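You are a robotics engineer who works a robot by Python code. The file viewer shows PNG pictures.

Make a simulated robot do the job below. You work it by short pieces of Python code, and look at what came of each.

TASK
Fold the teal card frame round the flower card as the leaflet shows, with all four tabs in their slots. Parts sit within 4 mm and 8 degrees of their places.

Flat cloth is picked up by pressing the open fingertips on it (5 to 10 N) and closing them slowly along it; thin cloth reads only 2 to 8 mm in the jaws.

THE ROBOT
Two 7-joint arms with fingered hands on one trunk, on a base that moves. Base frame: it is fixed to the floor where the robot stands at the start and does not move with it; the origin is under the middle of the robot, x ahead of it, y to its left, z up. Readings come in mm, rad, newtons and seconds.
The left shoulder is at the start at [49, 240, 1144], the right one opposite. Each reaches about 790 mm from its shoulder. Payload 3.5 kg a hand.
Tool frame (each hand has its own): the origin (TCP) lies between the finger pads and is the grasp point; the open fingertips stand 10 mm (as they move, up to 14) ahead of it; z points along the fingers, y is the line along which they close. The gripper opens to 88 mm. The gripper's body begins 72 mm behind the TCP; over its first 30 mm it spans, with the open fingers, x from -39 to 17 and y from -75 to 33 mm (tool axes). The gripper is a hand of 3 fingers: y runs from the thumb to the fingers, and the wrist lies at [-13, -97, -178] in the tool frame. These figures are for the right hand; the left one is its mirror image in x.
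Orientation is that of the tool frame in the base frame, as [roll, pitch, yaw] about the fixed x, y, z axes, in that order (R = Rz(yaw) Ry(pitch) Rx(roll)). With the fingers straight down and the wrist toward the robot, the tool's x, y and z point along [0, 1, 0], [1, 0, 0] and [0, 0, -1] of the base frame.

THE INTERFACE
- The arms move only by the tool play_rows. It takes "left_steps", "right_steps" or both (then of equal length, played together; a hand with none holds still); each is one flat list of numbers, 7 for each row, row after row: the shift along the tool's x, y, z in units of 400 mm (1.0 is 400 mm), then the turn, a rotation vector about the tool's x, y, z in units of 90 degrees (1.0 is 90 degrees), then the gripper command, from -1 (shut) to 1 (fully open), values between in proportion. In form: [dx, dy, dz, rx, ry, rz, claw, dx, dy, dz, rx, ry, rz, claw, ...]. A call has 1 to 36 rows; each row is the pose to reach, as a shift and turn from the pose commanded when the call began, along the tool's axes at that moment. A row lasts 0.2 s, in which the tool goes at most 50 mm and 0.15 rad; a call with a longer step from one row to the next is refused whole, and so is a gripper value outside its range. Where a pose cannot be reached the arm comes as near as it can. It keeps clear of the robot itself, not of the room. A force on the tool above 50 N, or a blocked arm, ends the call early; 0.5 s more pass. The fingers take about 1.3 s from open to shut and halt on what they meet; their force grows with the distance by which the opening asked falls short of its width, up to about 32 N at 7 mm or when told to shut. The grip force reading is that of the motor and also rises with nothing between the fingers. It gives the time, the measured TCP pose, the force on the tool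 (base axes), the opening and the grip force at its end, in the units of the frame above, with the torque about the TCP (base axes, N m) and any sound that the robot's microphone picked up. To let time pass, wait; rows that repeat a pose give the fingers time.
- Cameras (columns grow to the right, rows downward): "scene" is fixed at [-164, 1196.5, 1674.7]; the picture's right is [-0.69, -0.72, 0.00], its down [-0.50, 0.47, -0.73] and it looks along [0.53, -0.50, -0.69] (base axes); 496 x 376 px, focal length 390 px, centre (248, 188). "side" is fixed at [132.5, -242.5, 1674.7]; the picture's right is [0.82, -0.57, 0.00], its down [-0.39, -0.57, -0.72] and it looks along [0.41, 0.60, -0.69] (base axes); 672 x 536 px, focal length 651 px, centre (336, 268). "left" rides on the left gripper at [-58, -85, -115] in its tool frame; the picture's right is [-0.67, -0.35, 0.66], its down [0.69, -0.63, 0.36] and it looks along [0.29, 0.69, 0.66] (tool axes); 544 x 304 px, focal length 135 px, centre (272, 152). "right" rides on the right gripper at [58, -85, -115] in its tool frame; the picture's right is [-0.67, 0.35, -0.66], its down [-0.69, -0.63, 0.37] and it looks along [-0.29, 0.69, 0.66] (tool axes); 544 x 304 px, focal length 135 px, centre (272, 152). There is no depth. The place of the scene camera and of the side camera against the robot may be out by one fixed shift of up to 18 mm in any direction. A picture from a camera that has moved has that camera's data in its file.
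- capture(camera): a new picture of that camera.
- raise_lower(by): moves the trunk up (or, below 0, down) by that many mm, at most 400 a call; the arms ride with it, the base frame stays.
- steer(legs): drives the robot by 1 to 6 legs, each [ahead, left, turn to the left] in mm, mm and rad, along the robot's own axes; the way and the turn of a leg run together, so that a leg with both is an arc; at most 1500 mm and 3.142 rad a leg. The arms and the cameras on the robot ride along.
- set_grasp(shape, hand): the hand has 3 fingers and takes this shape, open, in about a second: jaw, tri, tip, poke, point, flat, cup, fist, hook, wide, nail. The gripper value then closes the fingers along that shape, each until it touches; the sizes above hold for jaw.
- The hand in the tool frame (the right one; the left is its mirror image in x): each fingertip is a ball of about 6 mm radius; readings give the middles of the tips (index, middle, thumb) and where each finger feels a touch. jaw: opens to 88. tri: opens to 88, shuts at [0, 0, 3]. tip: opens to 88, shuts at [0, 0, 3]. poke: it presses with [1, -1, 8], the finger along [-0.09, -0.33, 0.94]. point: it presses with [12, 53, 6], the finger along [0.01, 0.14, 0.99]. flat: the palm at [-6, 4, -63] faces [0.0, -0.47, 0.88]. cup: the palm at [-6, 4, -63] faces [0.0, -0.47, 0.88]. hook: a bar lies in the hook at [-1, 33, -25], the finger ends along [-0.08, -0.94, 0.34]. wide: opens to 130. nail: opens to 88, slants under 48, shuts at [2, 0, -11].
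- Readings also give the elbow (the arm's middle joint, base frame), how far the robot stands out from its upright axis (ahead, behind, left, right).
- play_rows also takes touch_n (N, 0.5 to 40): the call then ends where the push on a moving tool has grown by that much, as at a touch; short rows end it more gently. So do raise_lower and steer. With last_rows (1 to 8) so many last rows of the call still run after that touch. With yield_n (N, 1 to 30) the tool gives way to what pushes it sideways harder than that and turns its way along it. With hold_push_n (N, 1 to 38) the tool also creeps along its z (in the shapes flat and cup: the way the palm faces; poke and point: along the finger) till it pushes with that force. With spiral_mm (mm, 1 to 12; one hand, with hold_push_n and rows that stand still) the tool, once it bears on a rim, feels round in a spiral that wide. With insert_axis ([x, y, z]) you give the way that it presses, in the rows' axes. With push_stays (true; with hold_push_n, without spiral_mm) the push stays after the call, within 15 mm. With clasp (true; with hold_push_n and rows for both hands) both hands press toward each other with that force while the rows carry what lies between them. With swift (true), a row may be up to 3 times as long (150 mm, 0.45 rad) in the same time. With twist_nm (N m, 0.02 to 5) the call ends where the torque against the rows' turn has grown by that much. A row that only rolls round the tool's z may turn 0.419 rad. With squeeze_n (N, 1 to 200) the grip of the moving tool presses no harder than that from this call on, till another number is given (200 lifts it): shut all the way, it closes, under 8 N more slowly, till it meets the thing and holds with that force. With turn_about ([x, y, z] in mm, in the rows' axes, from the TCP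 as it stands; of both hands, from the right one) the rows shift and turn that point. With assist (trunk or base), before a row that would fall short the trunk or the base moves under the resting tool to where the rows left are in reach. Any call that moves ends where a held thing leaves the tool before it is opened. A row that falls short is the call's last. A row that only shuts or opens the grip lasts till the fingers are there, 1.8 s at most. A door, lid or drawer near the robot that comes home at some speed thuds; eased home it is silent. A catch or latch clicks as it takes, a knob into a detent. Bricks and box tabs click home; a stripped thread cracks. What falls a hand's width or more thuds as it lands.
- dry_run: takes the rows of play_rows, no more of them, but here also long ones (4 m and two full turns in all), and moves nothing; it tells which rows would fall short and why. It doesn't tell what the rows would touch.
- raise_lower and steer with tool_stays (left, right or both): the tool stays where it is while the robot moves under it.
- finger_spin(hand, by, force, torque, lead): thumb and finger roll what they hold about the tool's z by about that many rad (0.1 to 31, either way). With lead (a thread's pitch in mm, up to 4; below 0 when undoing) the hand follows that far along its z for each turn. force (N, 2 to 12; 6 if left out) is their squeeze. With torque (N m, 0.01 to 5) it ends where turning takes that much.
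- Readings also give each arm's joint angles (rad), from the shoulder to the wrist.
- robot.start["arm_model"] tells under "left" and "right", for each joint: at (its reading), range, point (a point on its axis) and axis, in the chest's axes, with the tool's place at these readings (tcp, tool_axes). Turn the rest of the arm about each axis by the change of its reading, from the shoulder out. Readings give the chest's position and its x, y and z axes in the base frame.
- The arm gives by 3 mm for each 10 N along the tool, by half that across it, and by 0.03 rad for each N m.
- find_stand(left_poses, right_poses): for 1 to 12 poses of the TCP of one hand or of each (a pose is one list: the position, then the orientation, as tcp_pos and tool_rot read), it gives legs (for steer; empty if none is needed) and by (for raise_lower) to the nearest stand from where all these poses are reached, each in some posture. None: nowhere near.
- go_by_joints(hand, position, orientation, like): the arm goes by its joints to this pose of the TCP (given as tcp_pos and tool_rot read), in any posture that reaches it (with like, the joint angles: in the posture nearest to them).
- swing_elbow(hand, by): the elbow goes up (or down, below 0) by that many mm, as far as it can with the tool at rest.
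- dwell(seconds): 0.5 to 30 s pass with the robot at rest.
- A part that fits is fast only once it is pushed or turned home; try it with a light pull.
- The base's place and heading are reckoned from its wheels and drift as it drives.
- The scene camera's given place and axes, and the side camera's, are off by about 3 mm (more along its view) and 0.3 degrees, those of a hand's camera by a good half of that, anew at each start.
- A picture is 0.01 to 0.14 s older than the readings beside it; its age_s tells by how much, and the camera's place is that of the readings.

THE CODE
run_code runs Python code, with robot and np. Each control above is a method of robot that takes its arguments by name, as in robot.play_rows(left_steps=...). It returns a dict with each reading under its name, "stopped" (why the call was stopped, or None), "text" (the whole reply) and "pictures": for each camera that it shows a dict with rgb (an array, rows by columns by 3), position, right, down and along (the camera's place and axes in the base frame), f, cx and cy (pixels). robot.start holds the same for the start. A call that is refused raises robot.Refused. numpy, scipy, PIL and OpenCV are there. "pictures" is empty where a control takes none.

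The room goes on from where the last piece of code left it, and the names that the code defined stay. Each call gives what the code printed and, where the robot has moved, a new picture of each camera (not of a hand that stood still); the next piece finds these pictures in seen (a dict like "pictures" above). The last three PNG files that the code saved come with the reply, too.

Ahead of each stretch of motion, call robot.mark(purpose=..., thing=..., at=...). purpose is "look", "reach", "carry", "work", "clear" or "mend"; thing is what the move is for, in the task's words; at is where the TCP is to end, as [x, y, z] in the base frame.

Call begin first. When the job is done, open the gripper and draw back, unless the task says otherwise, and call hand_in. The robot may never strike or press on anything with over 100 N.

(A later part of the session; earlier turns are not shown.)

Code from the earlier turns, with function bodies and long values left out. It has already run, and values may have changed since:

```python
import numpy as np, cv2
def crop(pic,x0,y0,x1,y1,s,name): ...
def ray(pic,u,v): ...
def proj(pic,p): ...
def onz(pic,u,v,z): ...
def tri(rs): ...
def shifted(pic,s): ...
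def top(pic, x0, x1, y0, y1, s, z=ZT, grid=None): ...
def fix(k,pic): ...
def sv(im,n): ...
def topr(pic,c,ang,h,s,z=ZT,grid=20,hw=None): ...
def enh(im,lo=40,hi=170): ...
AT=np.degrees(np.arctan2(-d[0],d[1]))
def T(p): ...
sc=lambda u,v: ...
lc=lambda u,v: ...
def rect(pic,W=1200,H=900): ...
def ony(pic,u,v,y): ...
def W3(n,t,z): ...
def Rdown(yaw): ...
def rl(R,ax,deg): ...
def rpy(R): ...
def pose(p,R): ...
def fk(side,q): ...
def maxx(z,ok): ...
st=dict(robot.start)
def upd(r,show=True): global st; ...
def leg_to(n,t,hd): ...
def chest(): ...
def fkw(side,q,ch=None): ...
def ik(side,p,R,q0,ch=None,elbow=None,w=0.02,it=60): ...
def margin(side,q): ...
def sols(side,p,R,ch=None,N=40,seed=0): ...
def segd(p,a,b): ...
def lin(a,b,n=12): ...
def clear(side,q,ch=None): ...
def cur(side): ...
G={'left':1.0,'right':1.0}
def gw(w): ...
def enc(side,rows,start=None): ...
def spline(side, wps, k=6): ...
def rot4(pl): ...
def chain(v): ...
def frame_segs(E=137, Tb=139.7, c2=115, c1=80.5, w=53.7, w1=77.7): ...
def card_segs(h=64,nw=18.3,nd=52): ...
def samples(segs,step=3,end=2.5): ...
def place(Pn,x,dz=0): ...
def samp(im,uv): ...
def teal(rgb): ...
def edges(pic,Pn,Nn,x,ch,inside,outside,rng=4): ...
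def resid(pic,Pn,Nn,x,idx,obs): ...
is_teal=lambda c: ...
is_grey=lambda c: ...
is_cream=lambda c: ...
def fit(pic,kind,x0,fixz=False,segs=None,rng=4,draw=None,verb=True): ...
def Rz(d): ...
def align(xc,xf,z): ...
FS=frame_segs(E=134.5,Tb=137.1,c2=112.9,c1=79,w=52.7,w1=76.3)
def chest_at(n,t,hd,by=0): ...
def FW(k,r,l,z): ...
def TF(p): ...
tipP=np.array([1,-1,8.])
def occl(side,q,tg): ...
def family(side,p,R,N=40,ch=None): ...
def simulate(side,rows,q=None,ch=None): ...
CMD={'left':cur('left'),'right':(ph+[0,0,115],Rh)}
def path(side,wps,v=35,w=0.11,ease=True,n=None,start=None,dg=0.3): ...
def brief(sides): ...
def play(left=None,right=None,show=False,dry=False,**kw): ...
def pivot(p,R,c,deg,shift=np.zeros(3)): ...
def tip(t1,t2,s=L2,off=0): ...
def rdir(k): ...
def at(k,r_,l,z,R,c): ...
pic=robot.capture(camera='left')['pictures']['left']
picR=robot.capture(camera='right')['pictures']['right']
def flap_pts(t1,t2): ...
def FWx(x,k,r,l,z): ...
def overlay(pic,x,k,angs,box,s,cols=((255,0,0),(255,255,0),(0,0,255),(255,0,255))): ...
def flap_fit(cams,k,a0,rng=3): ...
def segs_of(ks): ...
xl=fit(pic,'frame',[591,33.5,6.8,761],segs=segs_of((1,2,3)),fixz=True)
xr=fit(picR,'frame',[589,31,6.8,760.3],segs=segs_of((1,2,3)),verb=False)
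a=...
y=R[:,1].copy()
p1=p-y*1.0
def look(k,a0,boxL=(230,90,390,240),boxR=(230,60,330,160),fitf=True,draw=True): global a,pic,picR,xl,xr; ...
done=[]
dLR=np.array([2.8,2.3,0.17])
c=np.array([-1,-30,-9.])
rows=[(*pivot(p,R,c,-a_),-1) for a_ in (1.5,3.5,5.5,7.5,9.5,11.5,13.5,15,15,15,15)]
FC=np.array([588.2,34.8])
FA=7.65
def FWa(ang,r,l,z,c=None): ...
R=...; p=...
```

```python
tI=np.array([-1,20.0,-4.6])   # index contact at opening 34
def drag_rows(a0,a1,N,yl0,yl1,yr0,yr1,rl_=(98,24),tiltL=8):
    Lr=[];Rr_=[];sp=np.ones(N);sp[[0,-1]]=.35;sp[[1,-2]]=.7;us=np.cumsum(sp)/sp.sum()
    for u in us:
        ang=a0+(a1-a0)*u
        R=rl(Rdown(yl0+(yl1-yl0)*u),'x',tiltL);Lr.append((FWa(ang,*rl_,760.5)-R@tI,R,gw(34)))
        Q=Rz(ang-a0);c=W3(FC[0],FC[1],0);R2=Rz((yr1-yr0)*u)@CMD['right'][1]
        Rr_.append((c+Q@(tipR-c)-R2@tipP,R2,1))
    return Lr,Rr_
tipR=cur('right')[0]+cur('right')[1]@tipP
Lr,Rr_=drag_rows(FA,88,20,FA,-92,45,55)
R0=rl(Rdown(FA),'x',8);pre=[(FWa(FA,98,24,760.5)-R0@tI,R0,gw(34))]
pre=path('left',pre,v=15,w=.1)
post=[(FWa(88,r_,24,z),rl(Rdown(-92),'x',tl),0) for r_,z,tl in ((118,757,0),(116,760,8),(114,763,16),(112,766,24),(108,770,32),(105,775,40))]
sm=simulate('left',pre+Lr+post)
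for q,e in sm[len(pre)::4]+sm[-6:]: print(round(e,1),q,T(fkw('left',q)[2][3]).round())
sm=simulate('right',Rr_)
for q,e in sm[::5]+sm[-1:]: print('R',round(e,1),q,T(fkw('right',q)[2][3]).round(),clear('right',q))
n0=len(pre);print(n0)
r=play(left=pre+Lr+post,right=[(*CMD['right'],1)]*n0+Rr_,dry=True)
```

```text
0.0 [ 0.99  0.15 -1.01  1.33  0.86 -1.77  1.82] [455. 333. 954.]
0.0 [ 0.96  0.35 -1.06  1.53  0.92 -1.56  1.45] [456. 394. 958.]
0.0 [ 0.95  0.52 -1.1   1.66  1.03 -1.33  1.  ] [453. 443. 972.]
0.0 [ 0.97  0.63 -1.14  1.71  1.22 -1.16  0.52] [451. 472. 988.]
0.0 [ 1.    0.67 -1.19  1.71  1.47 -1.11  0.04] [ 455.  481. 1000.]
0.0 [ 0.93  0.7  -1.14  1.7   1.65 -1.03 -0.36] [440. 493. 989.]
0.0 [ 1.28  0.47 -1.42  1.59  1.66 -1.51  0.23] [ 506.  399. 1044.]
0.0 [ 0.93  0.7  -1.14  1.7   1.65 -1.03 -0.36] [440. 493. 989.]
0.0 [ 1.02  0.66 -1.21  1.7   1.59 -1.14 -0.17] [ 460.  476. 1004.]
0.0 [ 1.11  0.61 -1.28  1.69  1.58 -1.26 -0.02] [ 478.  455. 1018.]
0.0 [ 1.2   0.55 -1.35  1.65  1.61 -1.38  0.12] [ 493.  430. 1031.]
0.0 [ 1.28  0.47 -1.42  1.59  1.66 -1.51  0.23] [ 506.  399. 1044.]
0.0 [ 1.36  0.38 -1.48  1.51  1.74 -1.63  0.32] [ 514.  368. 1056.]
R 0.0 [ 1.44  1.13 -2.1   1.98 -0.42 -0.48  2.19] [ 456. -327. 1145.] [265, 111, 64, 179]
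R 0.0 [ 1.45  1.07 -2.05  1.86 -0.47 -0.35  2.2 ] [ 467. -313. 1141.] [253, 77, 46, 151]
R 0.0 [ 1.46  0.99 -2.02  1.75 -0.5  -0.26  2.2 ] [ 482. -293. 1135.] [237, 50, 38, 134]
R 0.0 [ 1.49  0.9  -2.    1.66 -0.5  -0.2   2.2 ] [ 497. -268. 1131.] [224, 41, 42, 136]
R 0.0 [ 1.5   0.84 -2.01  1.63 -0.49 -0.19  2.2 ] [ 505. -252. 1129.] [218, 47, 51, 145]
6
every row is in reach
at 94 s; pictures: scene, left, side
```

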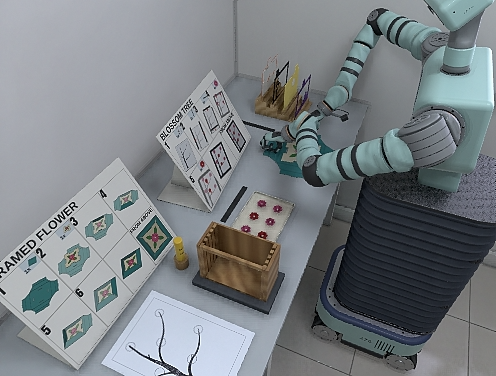

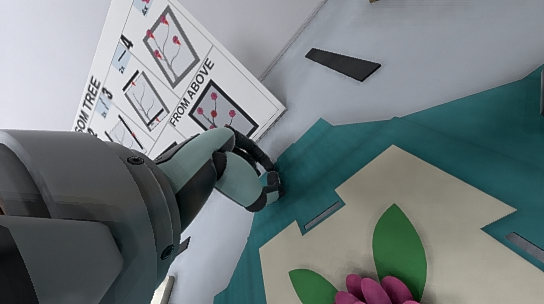

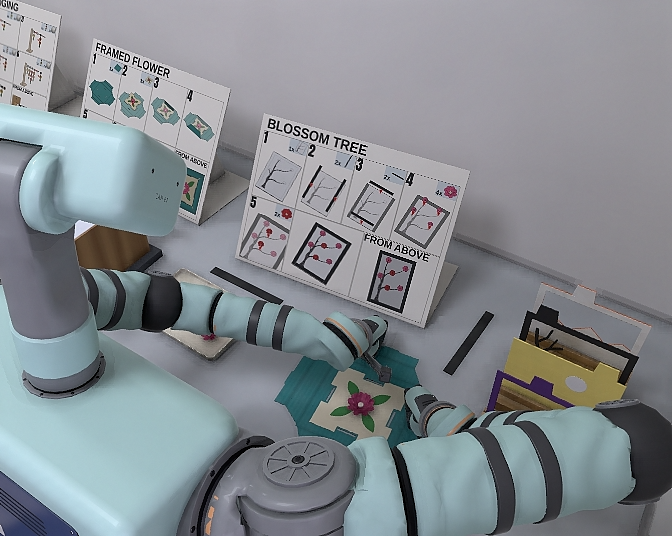

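```python
robot.mark(purpose='reach',thing='teal frame (to turn it)',at=FWa(FA,80,24,758).tolist())
R0=rl(Rdown(FA),'x',8)
rowsL=path('left',[(CMD['left'][0]+[0,0,4],CMD['left'][1],gw(34)),(FWa(FA,96,24,766)-R0@tI,R0,gw(34)),(FWa(FA,96,24,762)-R0@tI,R0,gw(34))],v=12,w=.09,dg=1)
pR,RR=CMD['right'];p2=FW(3,94,0,762)-RR@tipP
rowsR=path('right',[(pR+[0,0,9],RR,1),(p2+[0,0,4],RR,1),(p2+[0,0,1.5],RR,1)],n=len(rowsL))
r=play(left=rowsL,right=rowsR)
r=play(left=[(*CMD['left'],gw(34))]*5,right=[(*CMD['right'],1)]*5,hold_push_n=5)
```

```text
t 95.6 stopped: None {'left_touch': [[-3.9, 19.4, -4.0], None, None], "left joints allow a turn about the tool's z of": [2.094, -0.873], "right joints allow a turn about the tool's z of": [1.571, -3.142]}
left TF [ 75.5  23.1 759.6] dev [ 0.2 -1.9 -0.6] F [ 0.3 -0.5  0.8] w 33.6 gf 0.0 elb [451. 324. 951.] q [0.984, 0.117, -0.984, 1.321, 0.834, -1.806, 1.852]
   tips [[-1.2, 23.7, -10.1], [-1.2, -23.8, -10.5]] -> idx [100.4  21.8 766.4] th [ 53.4  22.  773.3]
right TF [ -1.9 -96.6 770.7] dev [-1.7 -1.6 -0.8] F [ 0.9  0.9 -0.4] w 0.0 gf 0.1 elb [ 449. -332. 1149.] q [1.422, 1.175, -2.084, 2.005, -0.443, -0.471, 2.189]
   tips [[1.2, -0.4, 3.6], [4.6, -1.8, -34.4]] -> idx [ -2.3 -95.4 767.1] th [-11.7 -98.4 804. ]
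   left touch at [[95.3, 19.1, 760.9], '-', '-']
t 97.0 stopped: None {'left_mean force': [0.58, 0.42, 3.84], 'left_touch': [[-4.0, 20.1, -5.7], None, None], 'right_mean force': [-0.1, -0.05, 4.88], 'right_touch': [[3.7, 3.1, 7.9], None, None], "left joints allow a turn about the tool's z of": [2.094, -0.873], "right joints allow a turn about the tool's z of": [1.571, -3.142]}
left TF [ 75.7  24.7 759.6] dev [ 0.4 -0.2  1.5] F [0.2 0.8 6.6] w 34.3 gf 0.0 elb [453. 327. 949.] q [0.983, 0.117, -0.988, 1.318, 0.826, -1.799, 1.852]
   tips [[-1.4, 22.6, -11.7], [-1.2, -23.8, -10.5]] -> idx [ 99.6  23.2 768.3] th [ 53.4  23.6 773.1]
right TF [ -1.9 -98.7 769.4] dev [-1.9 -4.1  0.6] F [0.8 0.5 5.8] w 0.0 gf 0.0 elb [ 443. -337. 1143.] q [1.412, 1.173, -2.075, 1.997, -0.452, -0.468, 2.19]
   tips [[1.9, 0.3, 2.2], [4.4, -2.8, -35.3]] -> idx [ -2.5 -96.7 767.3] th [ -12.6 -101.4  803.4]
   left touch at [[96.3, 20.6, 762.6], '-', '-']
   right touch at [[-0.5, -92.9, 762.3], '-', '-']
at 97 s; pictures: scene, right, left, side
```

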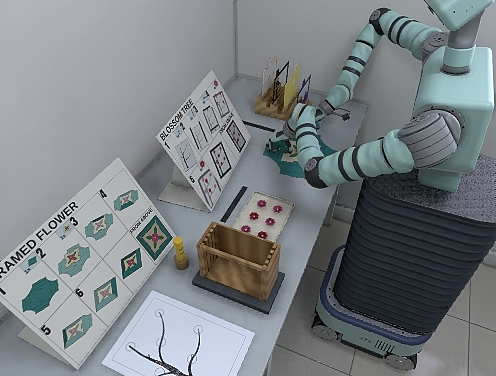

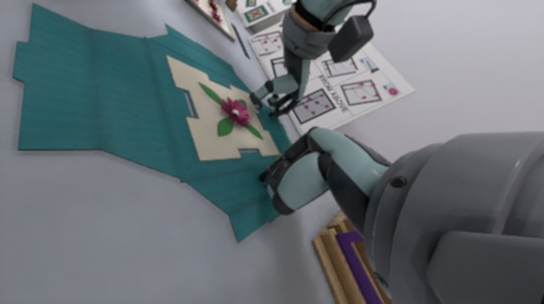

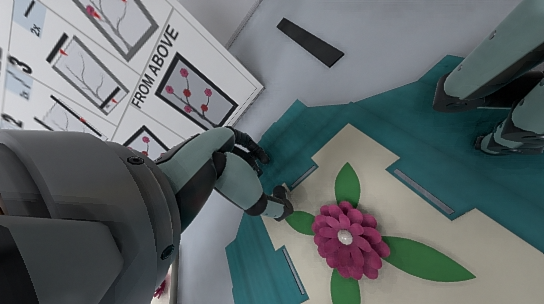

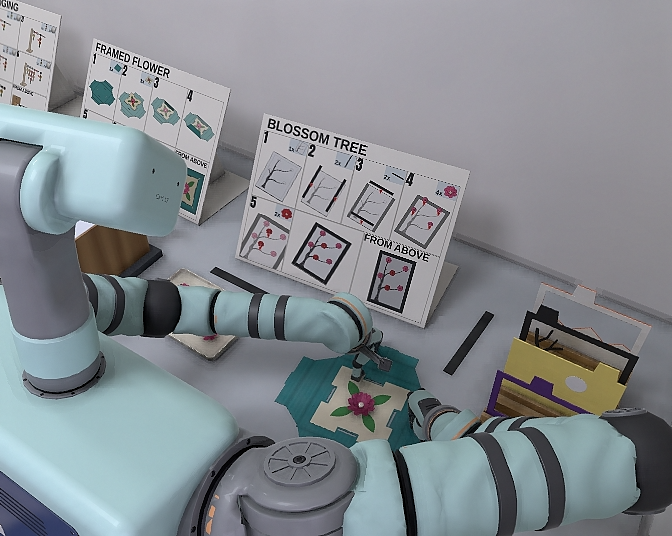

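```python
CMD['right']=(cur('right')[0]+[0,0,-1.2],cur('right')[1])
def drag(dang,N,dyl,dyr,cL,shift=np.zeros(3),gl=None):
    Lr=[];Rr_=[];sp=np.ones(N);sp[[0,-1]]=.35;sp[[1,-2]]=.7;us=np.cumsum(sp)/sp.sum();c=W3(FC[0],FC[1],0)
    tl=CMD['left'][0]+CMD['left'][1]@cL;cR=np.array([3.5,3,8.]);tr=CMD['right'][0]+CMD['right'][1]@cR
    for u in us:
        Q=Rz(dang*u);R=Rz(dyl*u)@CMD['left'][1];Lr.append((c+shift*u+Q@(tl-c)-R@cL,R,G['left']))
        R2=Rz(dyr*u)@CMD['right'][1];Rr_.append((c+shift*u+Q@(tr-c)-R2@cR,R2,1))
    return Lr,Rr_
Lr,Rr_=drag(80.5,22,-99.5,12,np.array([-2.5,20,-5.]))
robot.mark(purpose='work',thing='teal frame (turn the far flap to the left)',at=Lr[-1][0].tolist())
r=play(left=Lr,right=Rr_,hold_push_n=5)
pic=robot.capture(camera='left')['pictures']['left'];picR=robot.capture(camera='right')['pictures']['right']
sv(enh(topr(pic,W3(*FC,0)[:2],AT,170,3,z=761),10,170),'a.png')
```

```text
t 101.9 stopped: None {'left_touch': [[-3.7, 20.3, -4.1], None, None], 'right_touch': [[2.9, 8.0, 8.7], None, None], "left joints allow a turn about the tool's z of": [4.014, -2.269], "right joints allow a turn about the tool's z of": [1.745, -4.887]}
left TF [  1.1 116.9 759.7] dev [ 1.8 -0.9  1.4] F [2.4 0.8 6.1] w 33.4 gf 0.0 elb [453. 479. 996.] q [0.995, 0.644, -1.164, 1.696, 1.576, -1.178, -0.173]
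   tips [[-1.2, 22.1, -11.4], [-1.2, -23.8, -10.5]] -> idx [ -4.   93.9 768. ] th [  3.5 138.9 773.3]
right TF [ 91.3 -22.  768.7] dev [-0.2 -0.6  1.4] F [ 0.4 -1.7  7.4] w 0.0 gf 0.0 elb [ 495. -260. 1123.] q [1.456, 0.874, -1.941, 1.604, -0.534, -0.103, 2.119]
   tips [[0.7, 4.0, 3.8], [5.7, -2.0, -35.2]] -> idx [ 93.8 -17.9 765.8] th [ 80.7 -25.2 802.7]
   left touch at [[-5.9, 97.1, 761.0], '-', '-']
   right touch at [[95.4, -12.8, 761.9], '-', '-']
at 102 s; pictures: scene, right, left, side, a.png
```

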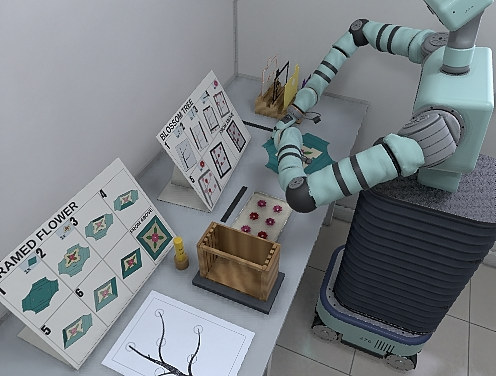

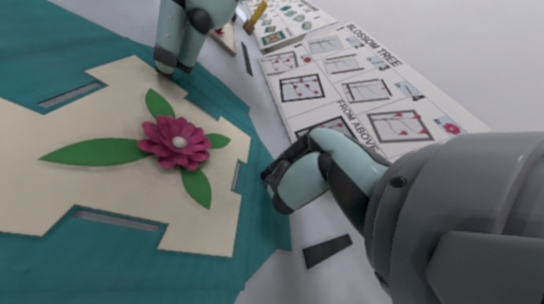

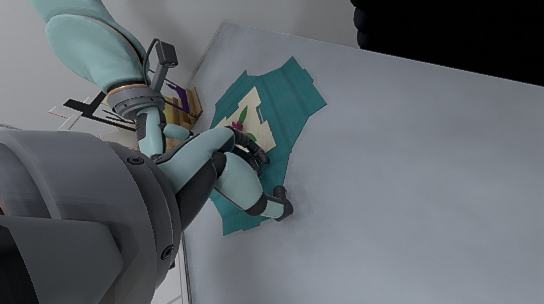

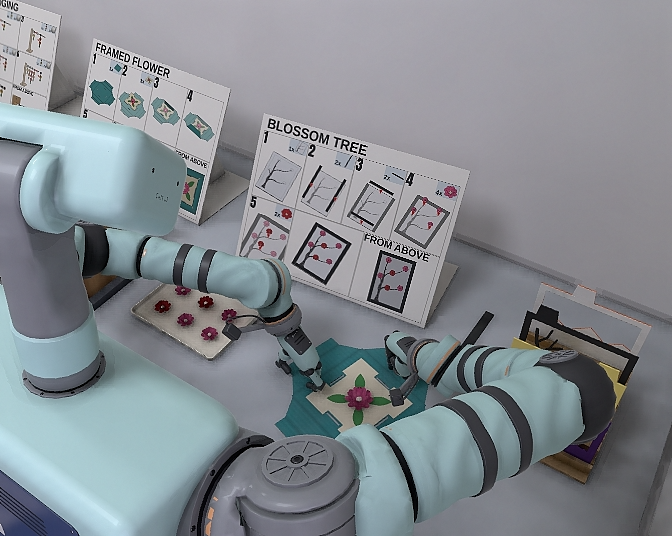

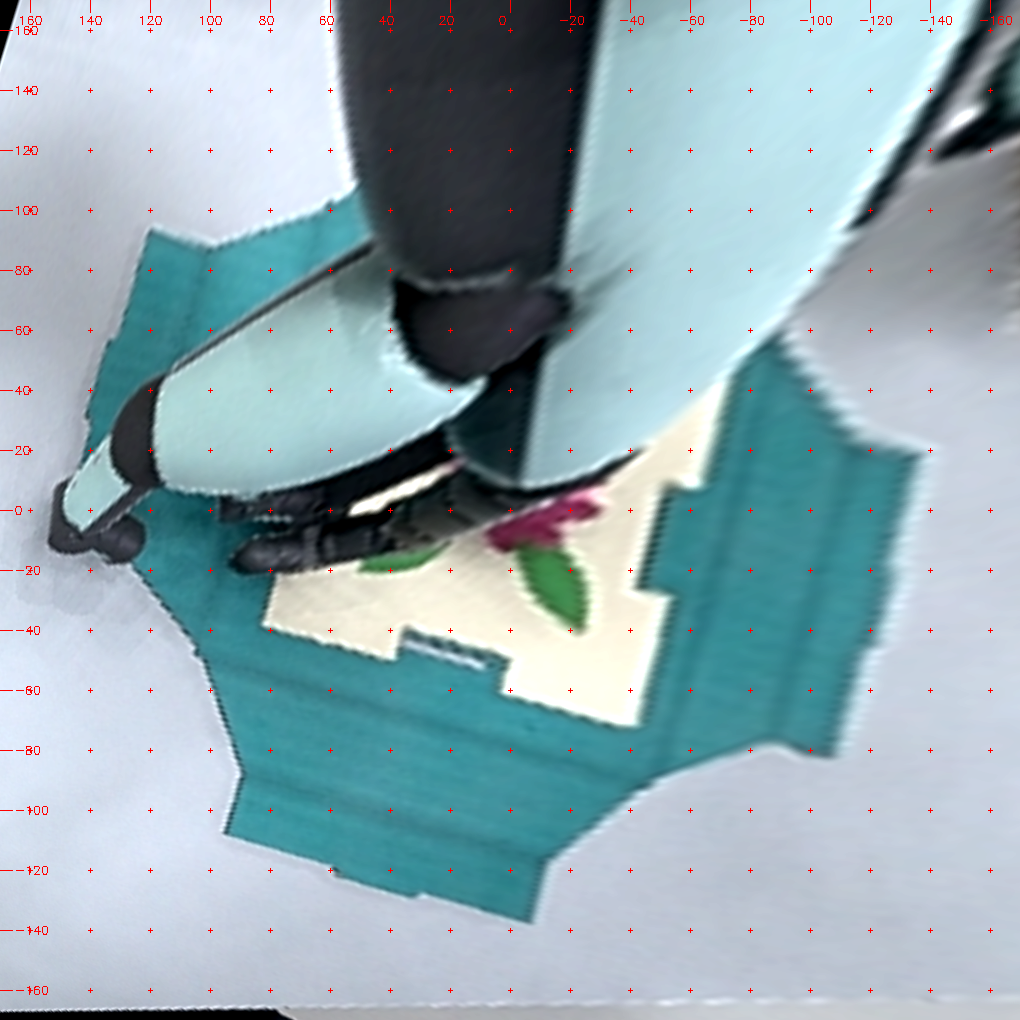

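```python
xl=fit(pic,'frame',[594,38,74,761],segs=FS,rng=6,verb=False);xl=fit(pic,'frame',np.r_[xl[:3],761],segs=FS,fixz=True);xcl=fit(pic,'card',np.r_[xl[:3],762.3],fixz=True,verb=False)
xr=fit(picR,'frame',np.r_[xl[:3]-[2,2,0],760.5],segs=FS,rng=6,verb=False);xcr=fit(picR,'card',np.r_[xr[:3],762],verb=False)
FC=xl[:2].copy();FA=xl[2]
r=play(right=[(*CMD['right'],1)]*3,hold_push_n=6,push_stays=True)
def RO(k,tl): return rl(Rdown(FA+90*k+180),'x',tl)
cI=np.array([-1,20.0,-4.6])
R0=RO(0,-1.8)
robot.mark(purpose='reach',thing='far flap of the teal frame',at=at(0,98.5,24,761,R0,cI).tolist())
rows=path('left',[(CMD['left'][0]+[0,0,6],CMD['left'][1],None),(at(0,98.5,24,766,R0,cI),R0,None),(at(0,98.5,24,762.5,R0,cI),R0,None)],v=9,w=.08)
r=play(left=rows)
r=play(left=[(*CMD['left'],gw(34))]*5,hold_push_n=5)
pic=robot.capture(camera='left')['pictures']['left'];xl=fit(pic,'frame',xl,segs=FS,fixz=True);crop(pic,200,90,370,250,6,'a.png')
```

```text
frame [593.43  41.14  73.62 760.82] n 167 rms 0.5
frame [593.37  41.31  73.63 761.  ] n 170 rms 0.51
   {0: -0.3, 1: -0.1, 2: -0.4, 3: -0.1, 4: -0.4, 6: 0.6, 7: 0.6, 8: 0.8, 9: -0.7, 10: -0.4, 11: -0.7, 12: 0.6, 13: 0.2, 14: -0.1, 15: 0.5, 16: -0.0, 17: -0.0, 18: -0.8, 19: 0.1, 20: -0.2, 27: -0.0}
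card [593.9   40.33  74.37 762.3 ] n 53 rms 0.33
frame [596.33  40.31  73.67 761.41] n 104 rms 0.35
card [597.14  40.45  74.38 762.33] n 96 rms 0.15
t 103.0 stopped: None {'left_mean force': [0.81, 1.42, 6.73], 'left_touch': [[-3.8, 20.7, -4.5], None, None], 'right_mean force': [1.93, -1.13, 6.32], 'right_still pressing with': 6, 'right_touch': [[3.2, 7.3, 9.2], None, None], "right joints allow a turn about the tool's z of": [1.745, -4.887]}
right TF [ 11.2 -89.1 770.9] dev [0.4 1.5 2.2] F [ 1.7 -1.3  7.4] w 0.0 gf 0.1 elb [ 495. -260. 1123.] q [1.457, 0.873, -1.941, 1.602, -0.532, -0.105, 2.119]
   tips [[2.2, 3.1, 3.0], [5.7, -2.0, -35.2]] -> idx [ 15.4 -88.  768.6] th [  4.  -80.8 804.9]
   left touch at [[78.5, 48.1, 761.3], '-', '-']
   right touch at [[20.8, -88.7, 763.4], '-', '-']
t 105.3 stopped: None {'left_touch': [None, None, [1.9, -19.6, -4.8]], 'right_still pressing with': 6, 'right_touch': [[3.1, 6.3, 9.0], None, None], "left joints allow a turn about the tool's z of": [3.491, -2.618]}
left TF [117.8  22.3 756.7] dev [ 0.5 -0.8 -0.6] F [-0.7  0.1  0.8] w 35.8 gf 0.1 elb [454. 469. 988.] q [0.969, 0.6, -1.049, 1.438, 1.963, -1.255, -0.775]
   tips [[-0.9, 22.8, -10.5], [-1.2, -23.8, -10.5]] -> idx [ 95.3  23.2 767.9] th [141.9  23.6 766.4]
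   left touch at ['-', '-', [137.5, 20.4, 760.9]]
   right touch at [[20.2, -88.4, 763.3], '-', '-']
t 106.7 stopped: None {'left_mean force': [-0.1, 0.95, 4.11], 'left_touch': [[-3.8, 20.7, -3.4], None, [3.2, -19.4, -4.5]], 'right_mean force': [2.1, 0.02, 6.19], 'right_still pressing with': 6, 'right_touch': [[3.4, 6.3, 8.8], None, None], "left joints allow a turn about the tool's z of": [3.491, -2.618]}
left TF [115.8  23.2 756.8] dev [-0.9 -2.4  1.6] F [0.6 0.8 5.8] w 34.5 gf 0.0 elb [454. 464. 988.] q [0.967, 0.599, -1.049, 1.435, 1.962, -1.253, -0.777]
   tips [[-0.9, 22.8, -10.5], [-1.2, -24.4, -12.7]] -> idx [ 93.3  24.2 768. ] th [140.5  24.6 768.7]
   left touch at [[95.2, 27.0, 760.8], '-', [135.3, 20.1, 760.7]]
   right touch at [[18.7, -88.8, 762.4], '-', '-']
frame [593.69  40.24  73.65 761.  ] n 128 rms 0.6
   {0: 1.1, 1: 1.8, 2: -0.1, 4: -0.2, 5: -0.0, 6: -0.1, 7: -0.1, 8: -0.4, 9: 0.5, 10: 0.8, 11: 0.5, 14: 1.6, 15: -0.0, 19: 1.5, 26: 1.2, 27: 0.3}
at 107 s; pictures: scene, left, side, a.png
```

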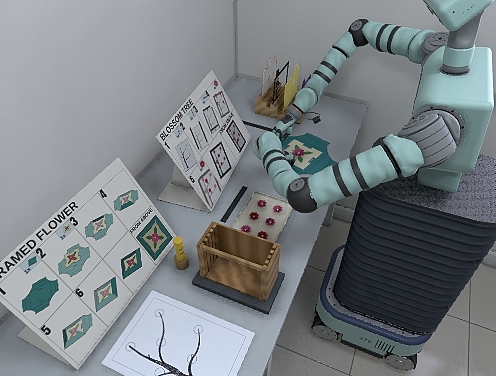

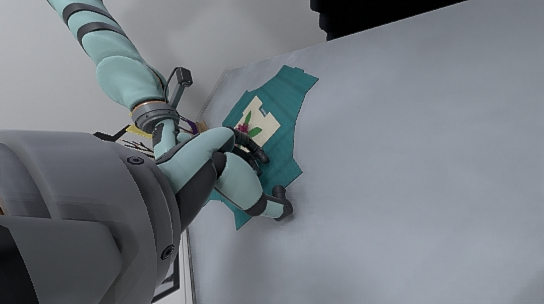

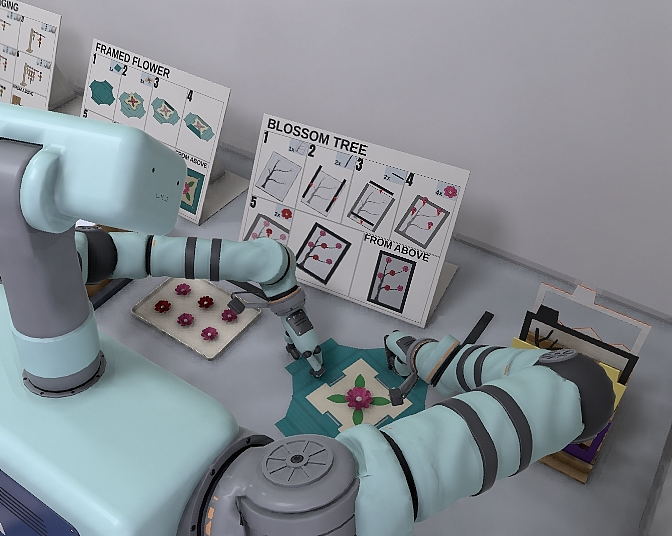

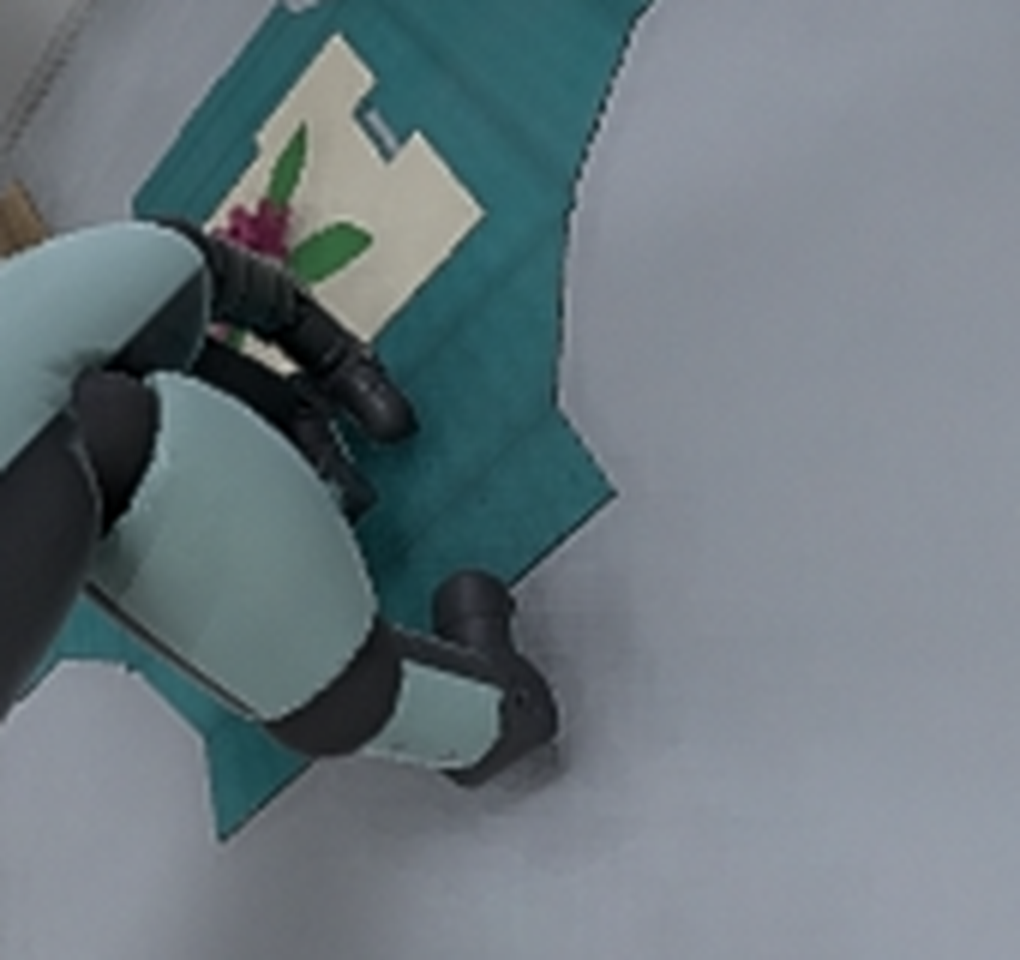

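```python
robot.mark(purpose='work',thing='far flap of the teal frame',at=FW(0,110,24,762).tolist())
CMD['left']=(cur('left')[0]+[0,0,-1.5],CMD['left'][1])
p,R=CMD['left'];p1=p-rdir(0)*1.0
r=play(left=[(p1,R,gw(26))]*4,hold_push_n=5,squeeze_n=6)
pic=robot.capture(camera='left')['pictures']['left'];xl=fit(pic,'frame',xl,segs=FS,fixz=True,verb=False);crop(pic,200,90,370,250,6,'a.png')
```

```text
t 107.8 stopped: stopped in row 4 (left hand): the held thing left the tool; the commanded pose is now the measured one {'left_mean force': [-0.32, 2.21, 3.21], 'left_touch': [None, None, [-0.8, -16.2, -6.0]], 'right_mean force': [2.08, -1.01, 6.47], 'right_still pressing with': 6, 'right_touch': [[3.2, 5.9, 9.2], None, None], "left joints allow a turn about the tool's z of": [3.491, -2.618], 'stopped in row 4 (left hand)': 'the held thing left the tool; the commanded pose is now the measured one'}
left TF [115.9  22.3 756.1] dev [0. 0. 0.] F [-0.3  0.8  1.6] w 21.9 gf 6.1 elb [455. 463. 987.] q [0.969, 0.595, -1.049, 1.433, 1.96, -1.253, -0.777]
   tips [[-1.7, 15.2, -11.7], [-0.8, -16.0, -12.8]] -> idx [101.   24.1 768.3] th [132.2  23.2 768.4]
   left touch at ['-', '-', [132.2, 23.1, 761.6]]
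   right touch at [[18.3, -88.9, 761.9], '-', '-']
frame [593.57  41.14  73.56 761.  ] n 136 rms 0.38
at 108 s; pictures: scene, left, side, a.png
```

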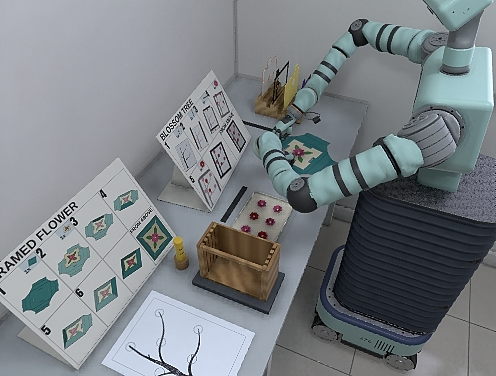

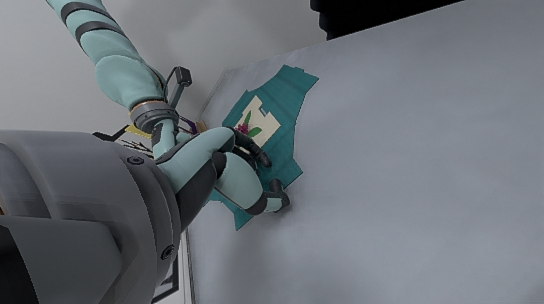

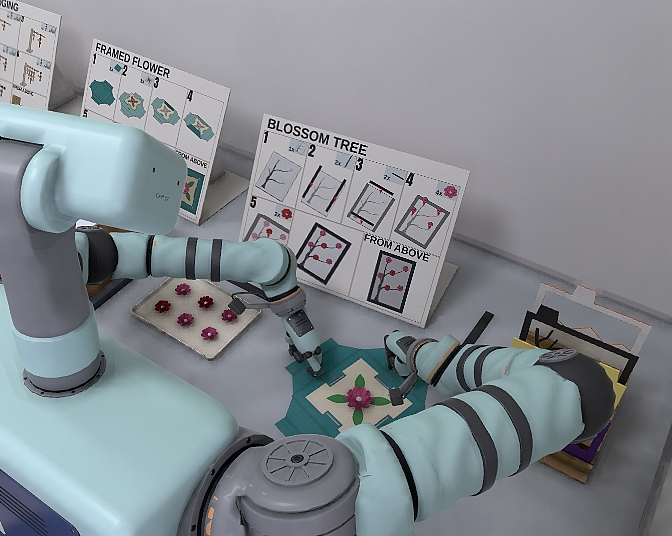

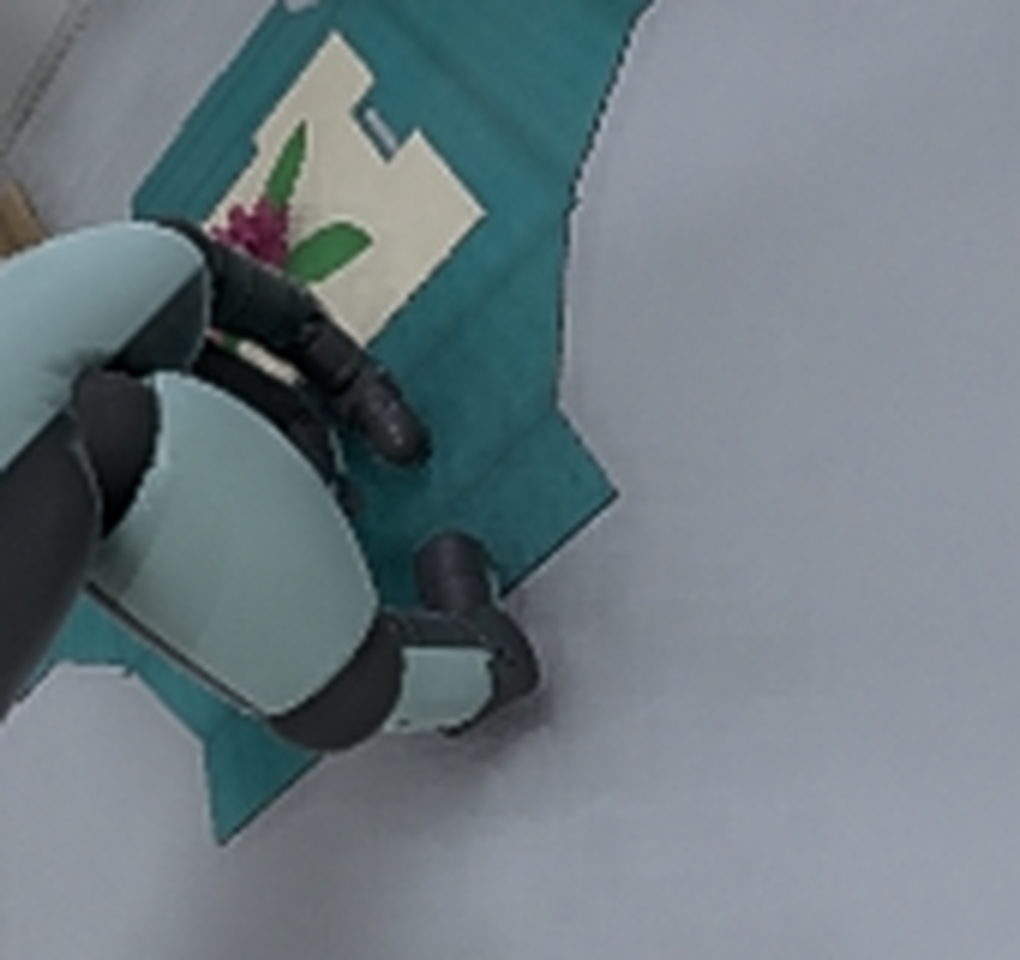

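```python
FC=xl[:2].copy();FA=xl[2]
R0=RO(0,-2.5)
robot.mark(purpose='mend',thing='far flap of the teal frame',at=at(0,101,24,761,R0,cI).tolist())
p,R=CMD['left']
rows=[(p+[0,0,3],R,gw(34)),(at(0,100,24,765.5,R0,cI),R0,gw(34)),(at(0,101.5,24,765,R0,cI),R0,gw(34)),(at(0,101.5,24,763.5,R0,cI),R0,gw(34))]
r=play(left=rows)
r=play(left=[(*CMD['left'],gw(34))]*6,hold_push_n=5)
```

```text
t 108.9 stopped: None {'right_still pressing with': 6, 'right_touch': [[3.2, 5.9, 8.8], None, None], "left joints allow a turn about the tool's z of": [3.316, -2.618]}
left TF [122.2  22.3 758.1] dev [0.9 0.7 0.1] F [-0.2 -0.9  0. ] w 35.1 gf 0.2 elb [450. 465. 988.] q [0.969, 0.607, -1.042, 1.428, 1.986, -1.269, -0.787]
   tips [[-1.0, 23.6, -11.8], [-0.5, -23.6, -12.1]] -> idx [ 99.1  23.3 770.8] th [146.3  22.9 769.3]
   right touch at [[18.4, -88.5, 762.3], '-', '-']
t 110.2 stopped: None {'left_mean force': [-0.07, 0.23, 3.78], 'left_touch': [[-3.7, 19.7, -4.1], None, [-0.6, -21.5, -4.9]], 'right_mean force': [1.86, 0.07, 5.93], 'right_still pressing with': 6, 'right_touch': [[2.7, 5.4, 9.3], None, None], "left joints allow a turn about the tool's z of": [3.316, -2.618]}
left TF [120.9  23.2 755.3] dev [-0.2 -0.1  1.5] F [-0.5  1.4  7.5] w 33.8 gf 0.0 elb [452. 467. 987.] q [0.963, 0.6, -1.038, 1.417, 1.99, -1.267, -0.799]
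   tips [[-1.0, 23.6, -11.8], [-0.5, -23.6, -11.4]] -> idx [ 97.8  24.2 768. ] th [145.   23.8 765.7]
   left touch at [[101.4, 26.9, 760.2], '-', [142.6, 23.8, 759.3]]
   right touch at [[17.7, -88.8, 761.7], '-', '-']
at 110 s; pictures: scene, left, side
```

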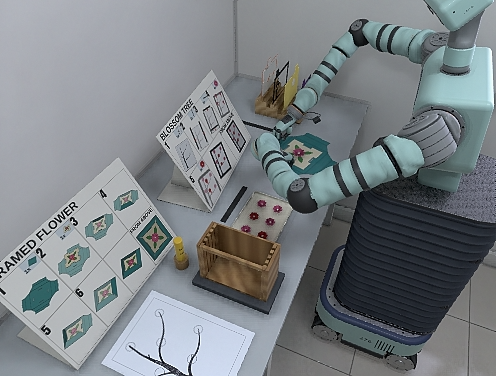

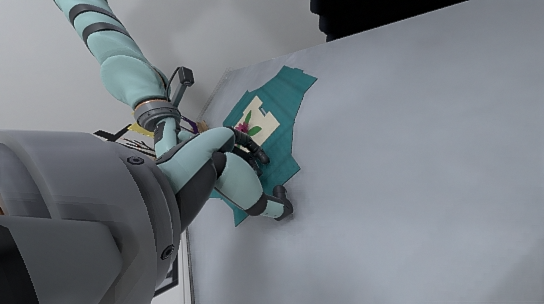

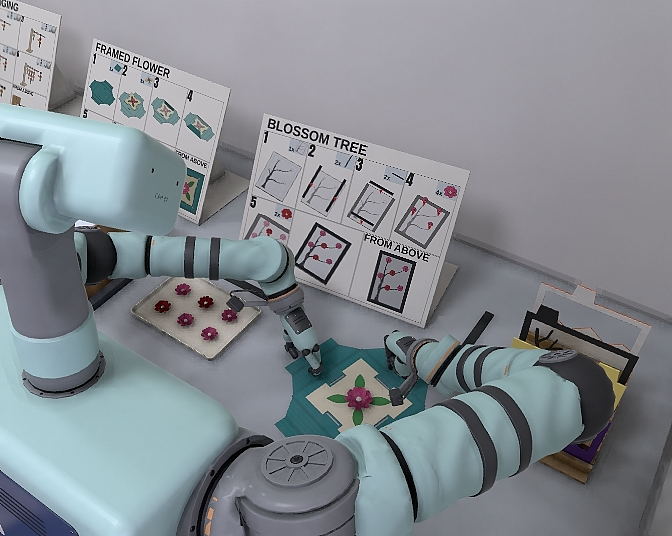

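```python
robot.mark(purpose='work',thing='far flap of the teal frame',at=FW(0,112,24,762).tolist())
p,R=CMD['left'];rows=[(p-rdir(0)*d,R,-1) for d in (2,3.5,3.5,3.5,3.5,3.5)]
r=play(left=rows,hold_push_n=5,squeeze_n=6)
pic=robot.capture(camera='left')['pictures']['left'];xl=fit(pic,'frame',xl,segs=FS,fixz=True,verb=False);crop(pic,200,90,370,250,6,'a.png')
```

```text
t 112.0 stopped: None {'left_mean force': [-0.19, 0.39, 4.59], 'left_touch': [[-6.4, 3.0, -5.0], None, [2.6, -20.0, -5.1]], 'right_mean force': [1.03, 0.25, 5.96], 'right_still pressing with': 6, 'right_touch': [[2.6, 5.5, 9.4], None, None], "left joints allow a turn about the tool's z of": [3.316, -2.618]}
left TF [117.6  23.1 755.4] dev [-0.1  0.   1.5] F [-0.6  0.5  4.1] w 16.9 gf 4.0 elb [455. 468. 984.] q [0.965, 0.597, -1.042, 1.421, 1.981, -1.264, -0.787]
   tips [[-3.0, 4.2, -10.9], [-0.7, -24.1, -12.1]] -> idx [113.8  26.1 766.5] th [142.2  23.9 766.5]
   left touch at [[114.8, 29.5, 760.5], '-', [137.8, 20.5, 759.7]]
   right touch at [[18.0, -88.7, 761.6], '-', '-']
frame [593.65  40.74  73.69 761.  ] n 113 rms 0.66
at 112 s; pictures: scene, left, side, a.png
```

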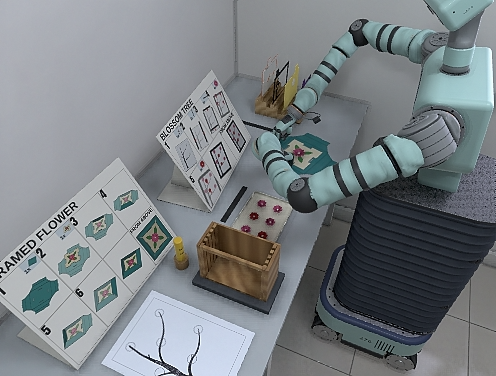

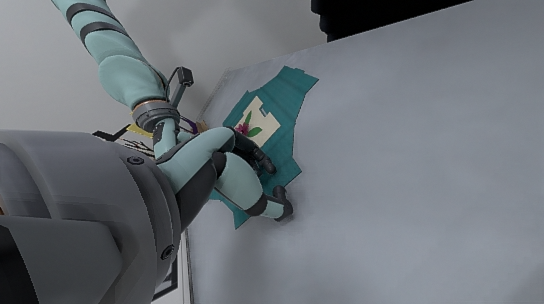

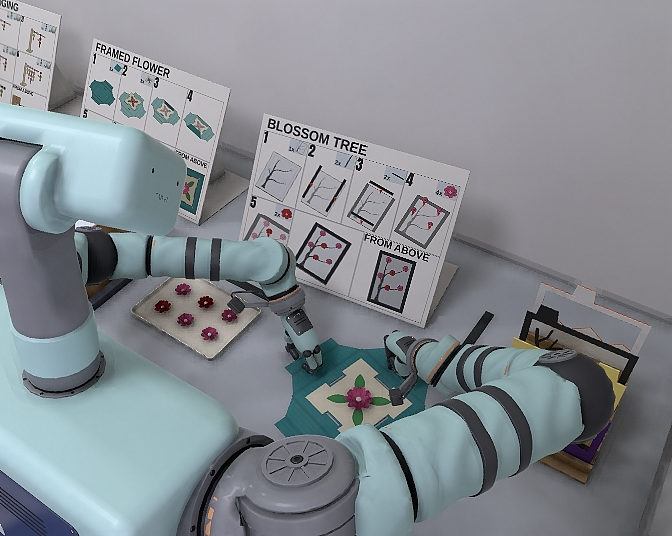

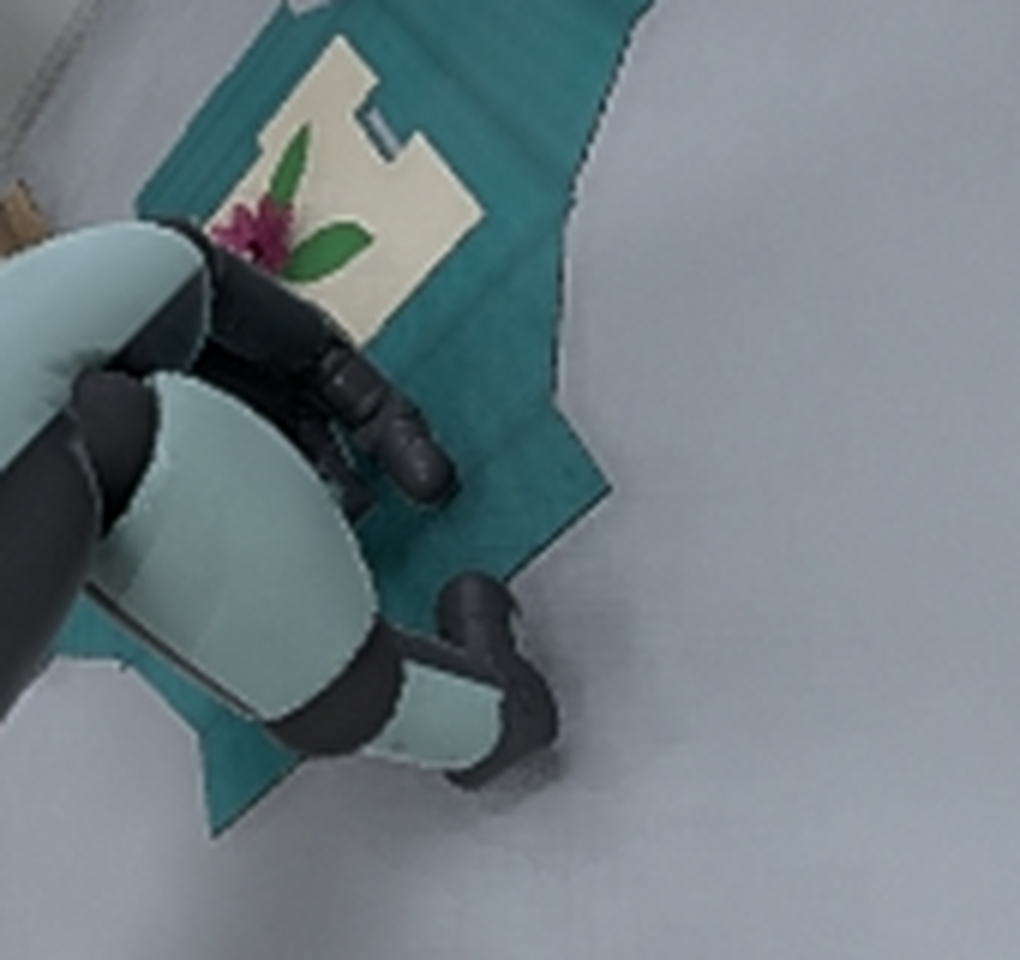

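```python
cT=np.array([-1,-13.2,-5.0])   # thumb's lower front corner at opening 22
R0=RO(0,-5.5)
robot.mark(purpose='mend',thing='far flap of the teal frame',at=at(0,132,24,760,R0,cT).tolist())
p,R=CMD['left']
rows=[(p+[0,0,4],R,gw(22)),(at(0,139,24,763.5,R0,cT),R0,gw(22)),(at(0,140,24,763,R0,cT),R0,gw(22)),(at(0,140,24,761.5,R0,cT),R0,gw(22))]
r=play(left=rows)
p,R=CMD['left']
rows=[(p,R,gw(22))]*3+[(p-rdir(0)*d,R,gw(22)) for d in (1.5,3.5,5.5,7,8,8,8,8)]
r=play(left=rows,hold_push_n=3)
pic=robot.capture(camera='left')['pictures']['left'];xl=fit(pic,'frame',xl,segs=FS,fixz=True,verb=False);crop(pic,200,90,370,250,6,'a.png')
```

```text
t 113.1 stopped: None {'right_still pressing with': 6, 'right_touch': [[3.5, 6.5, 9.3], None, None], "left joints allow a turn about the tool's z of": [3.316, -2.793]}
left TF [126.4  23.8 760. ] dev [-0.7  0.3  2.2] F [ 0.1 -0.4  0.3] w 22.0 gf 0.0 elb [447. 474. 981.] q [0.935, 0.616, -1.002, 1.412, 2.04, -1.271, -0.859]
   tips [[-1.8, 16.8, -11.0], [-1.0, -16.8, -11.2]] -> idx [110.7  25.6 772.5] th [144.2  24.9 769.6]
   right touch at [[19.0, -88.4, 762.0], '-', '-']
t 115.6 stopped: None {'left_mean force': [-0.82, 3.6, 3.86], 'left_touch': [None, None, [-0.2, -16.8, -4.3]], 'right_mean force': [1.3, -1.63, 6.48], 'right_still pressing with': 6, 'right_touch': [[3.0, 6.5, 8.7], None, None], "left joints allow a turn about the tool's z of": [3.316, -2.618]}
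left TF [119.9  23.8 757. ] dev [-0.3  1.8  0.7] F [-0.4  2.9  2.6] w 23.0 gf 0.2 elb [451. 467. 979.] q [0.941, 0.599, -1.009, 1.403, 2.032, -1.267, -0.846]
   tips [[-1.8, 16.8, -11.0], [-2.4, -19.0, -10.6]] -> idx [104.2  25.5 769.6] th [139.8  26.3 765.7]
   left touch at ['-', '-', [137.0, 24.1, 759.7]]
   right touch at [[18.6, -88.9, 762.5], '-', '-']
frame [593.18  39.35  75.   761.  ] n 117 rms 0.43
at 116 s; pictures: scene, left, side, a.png
```

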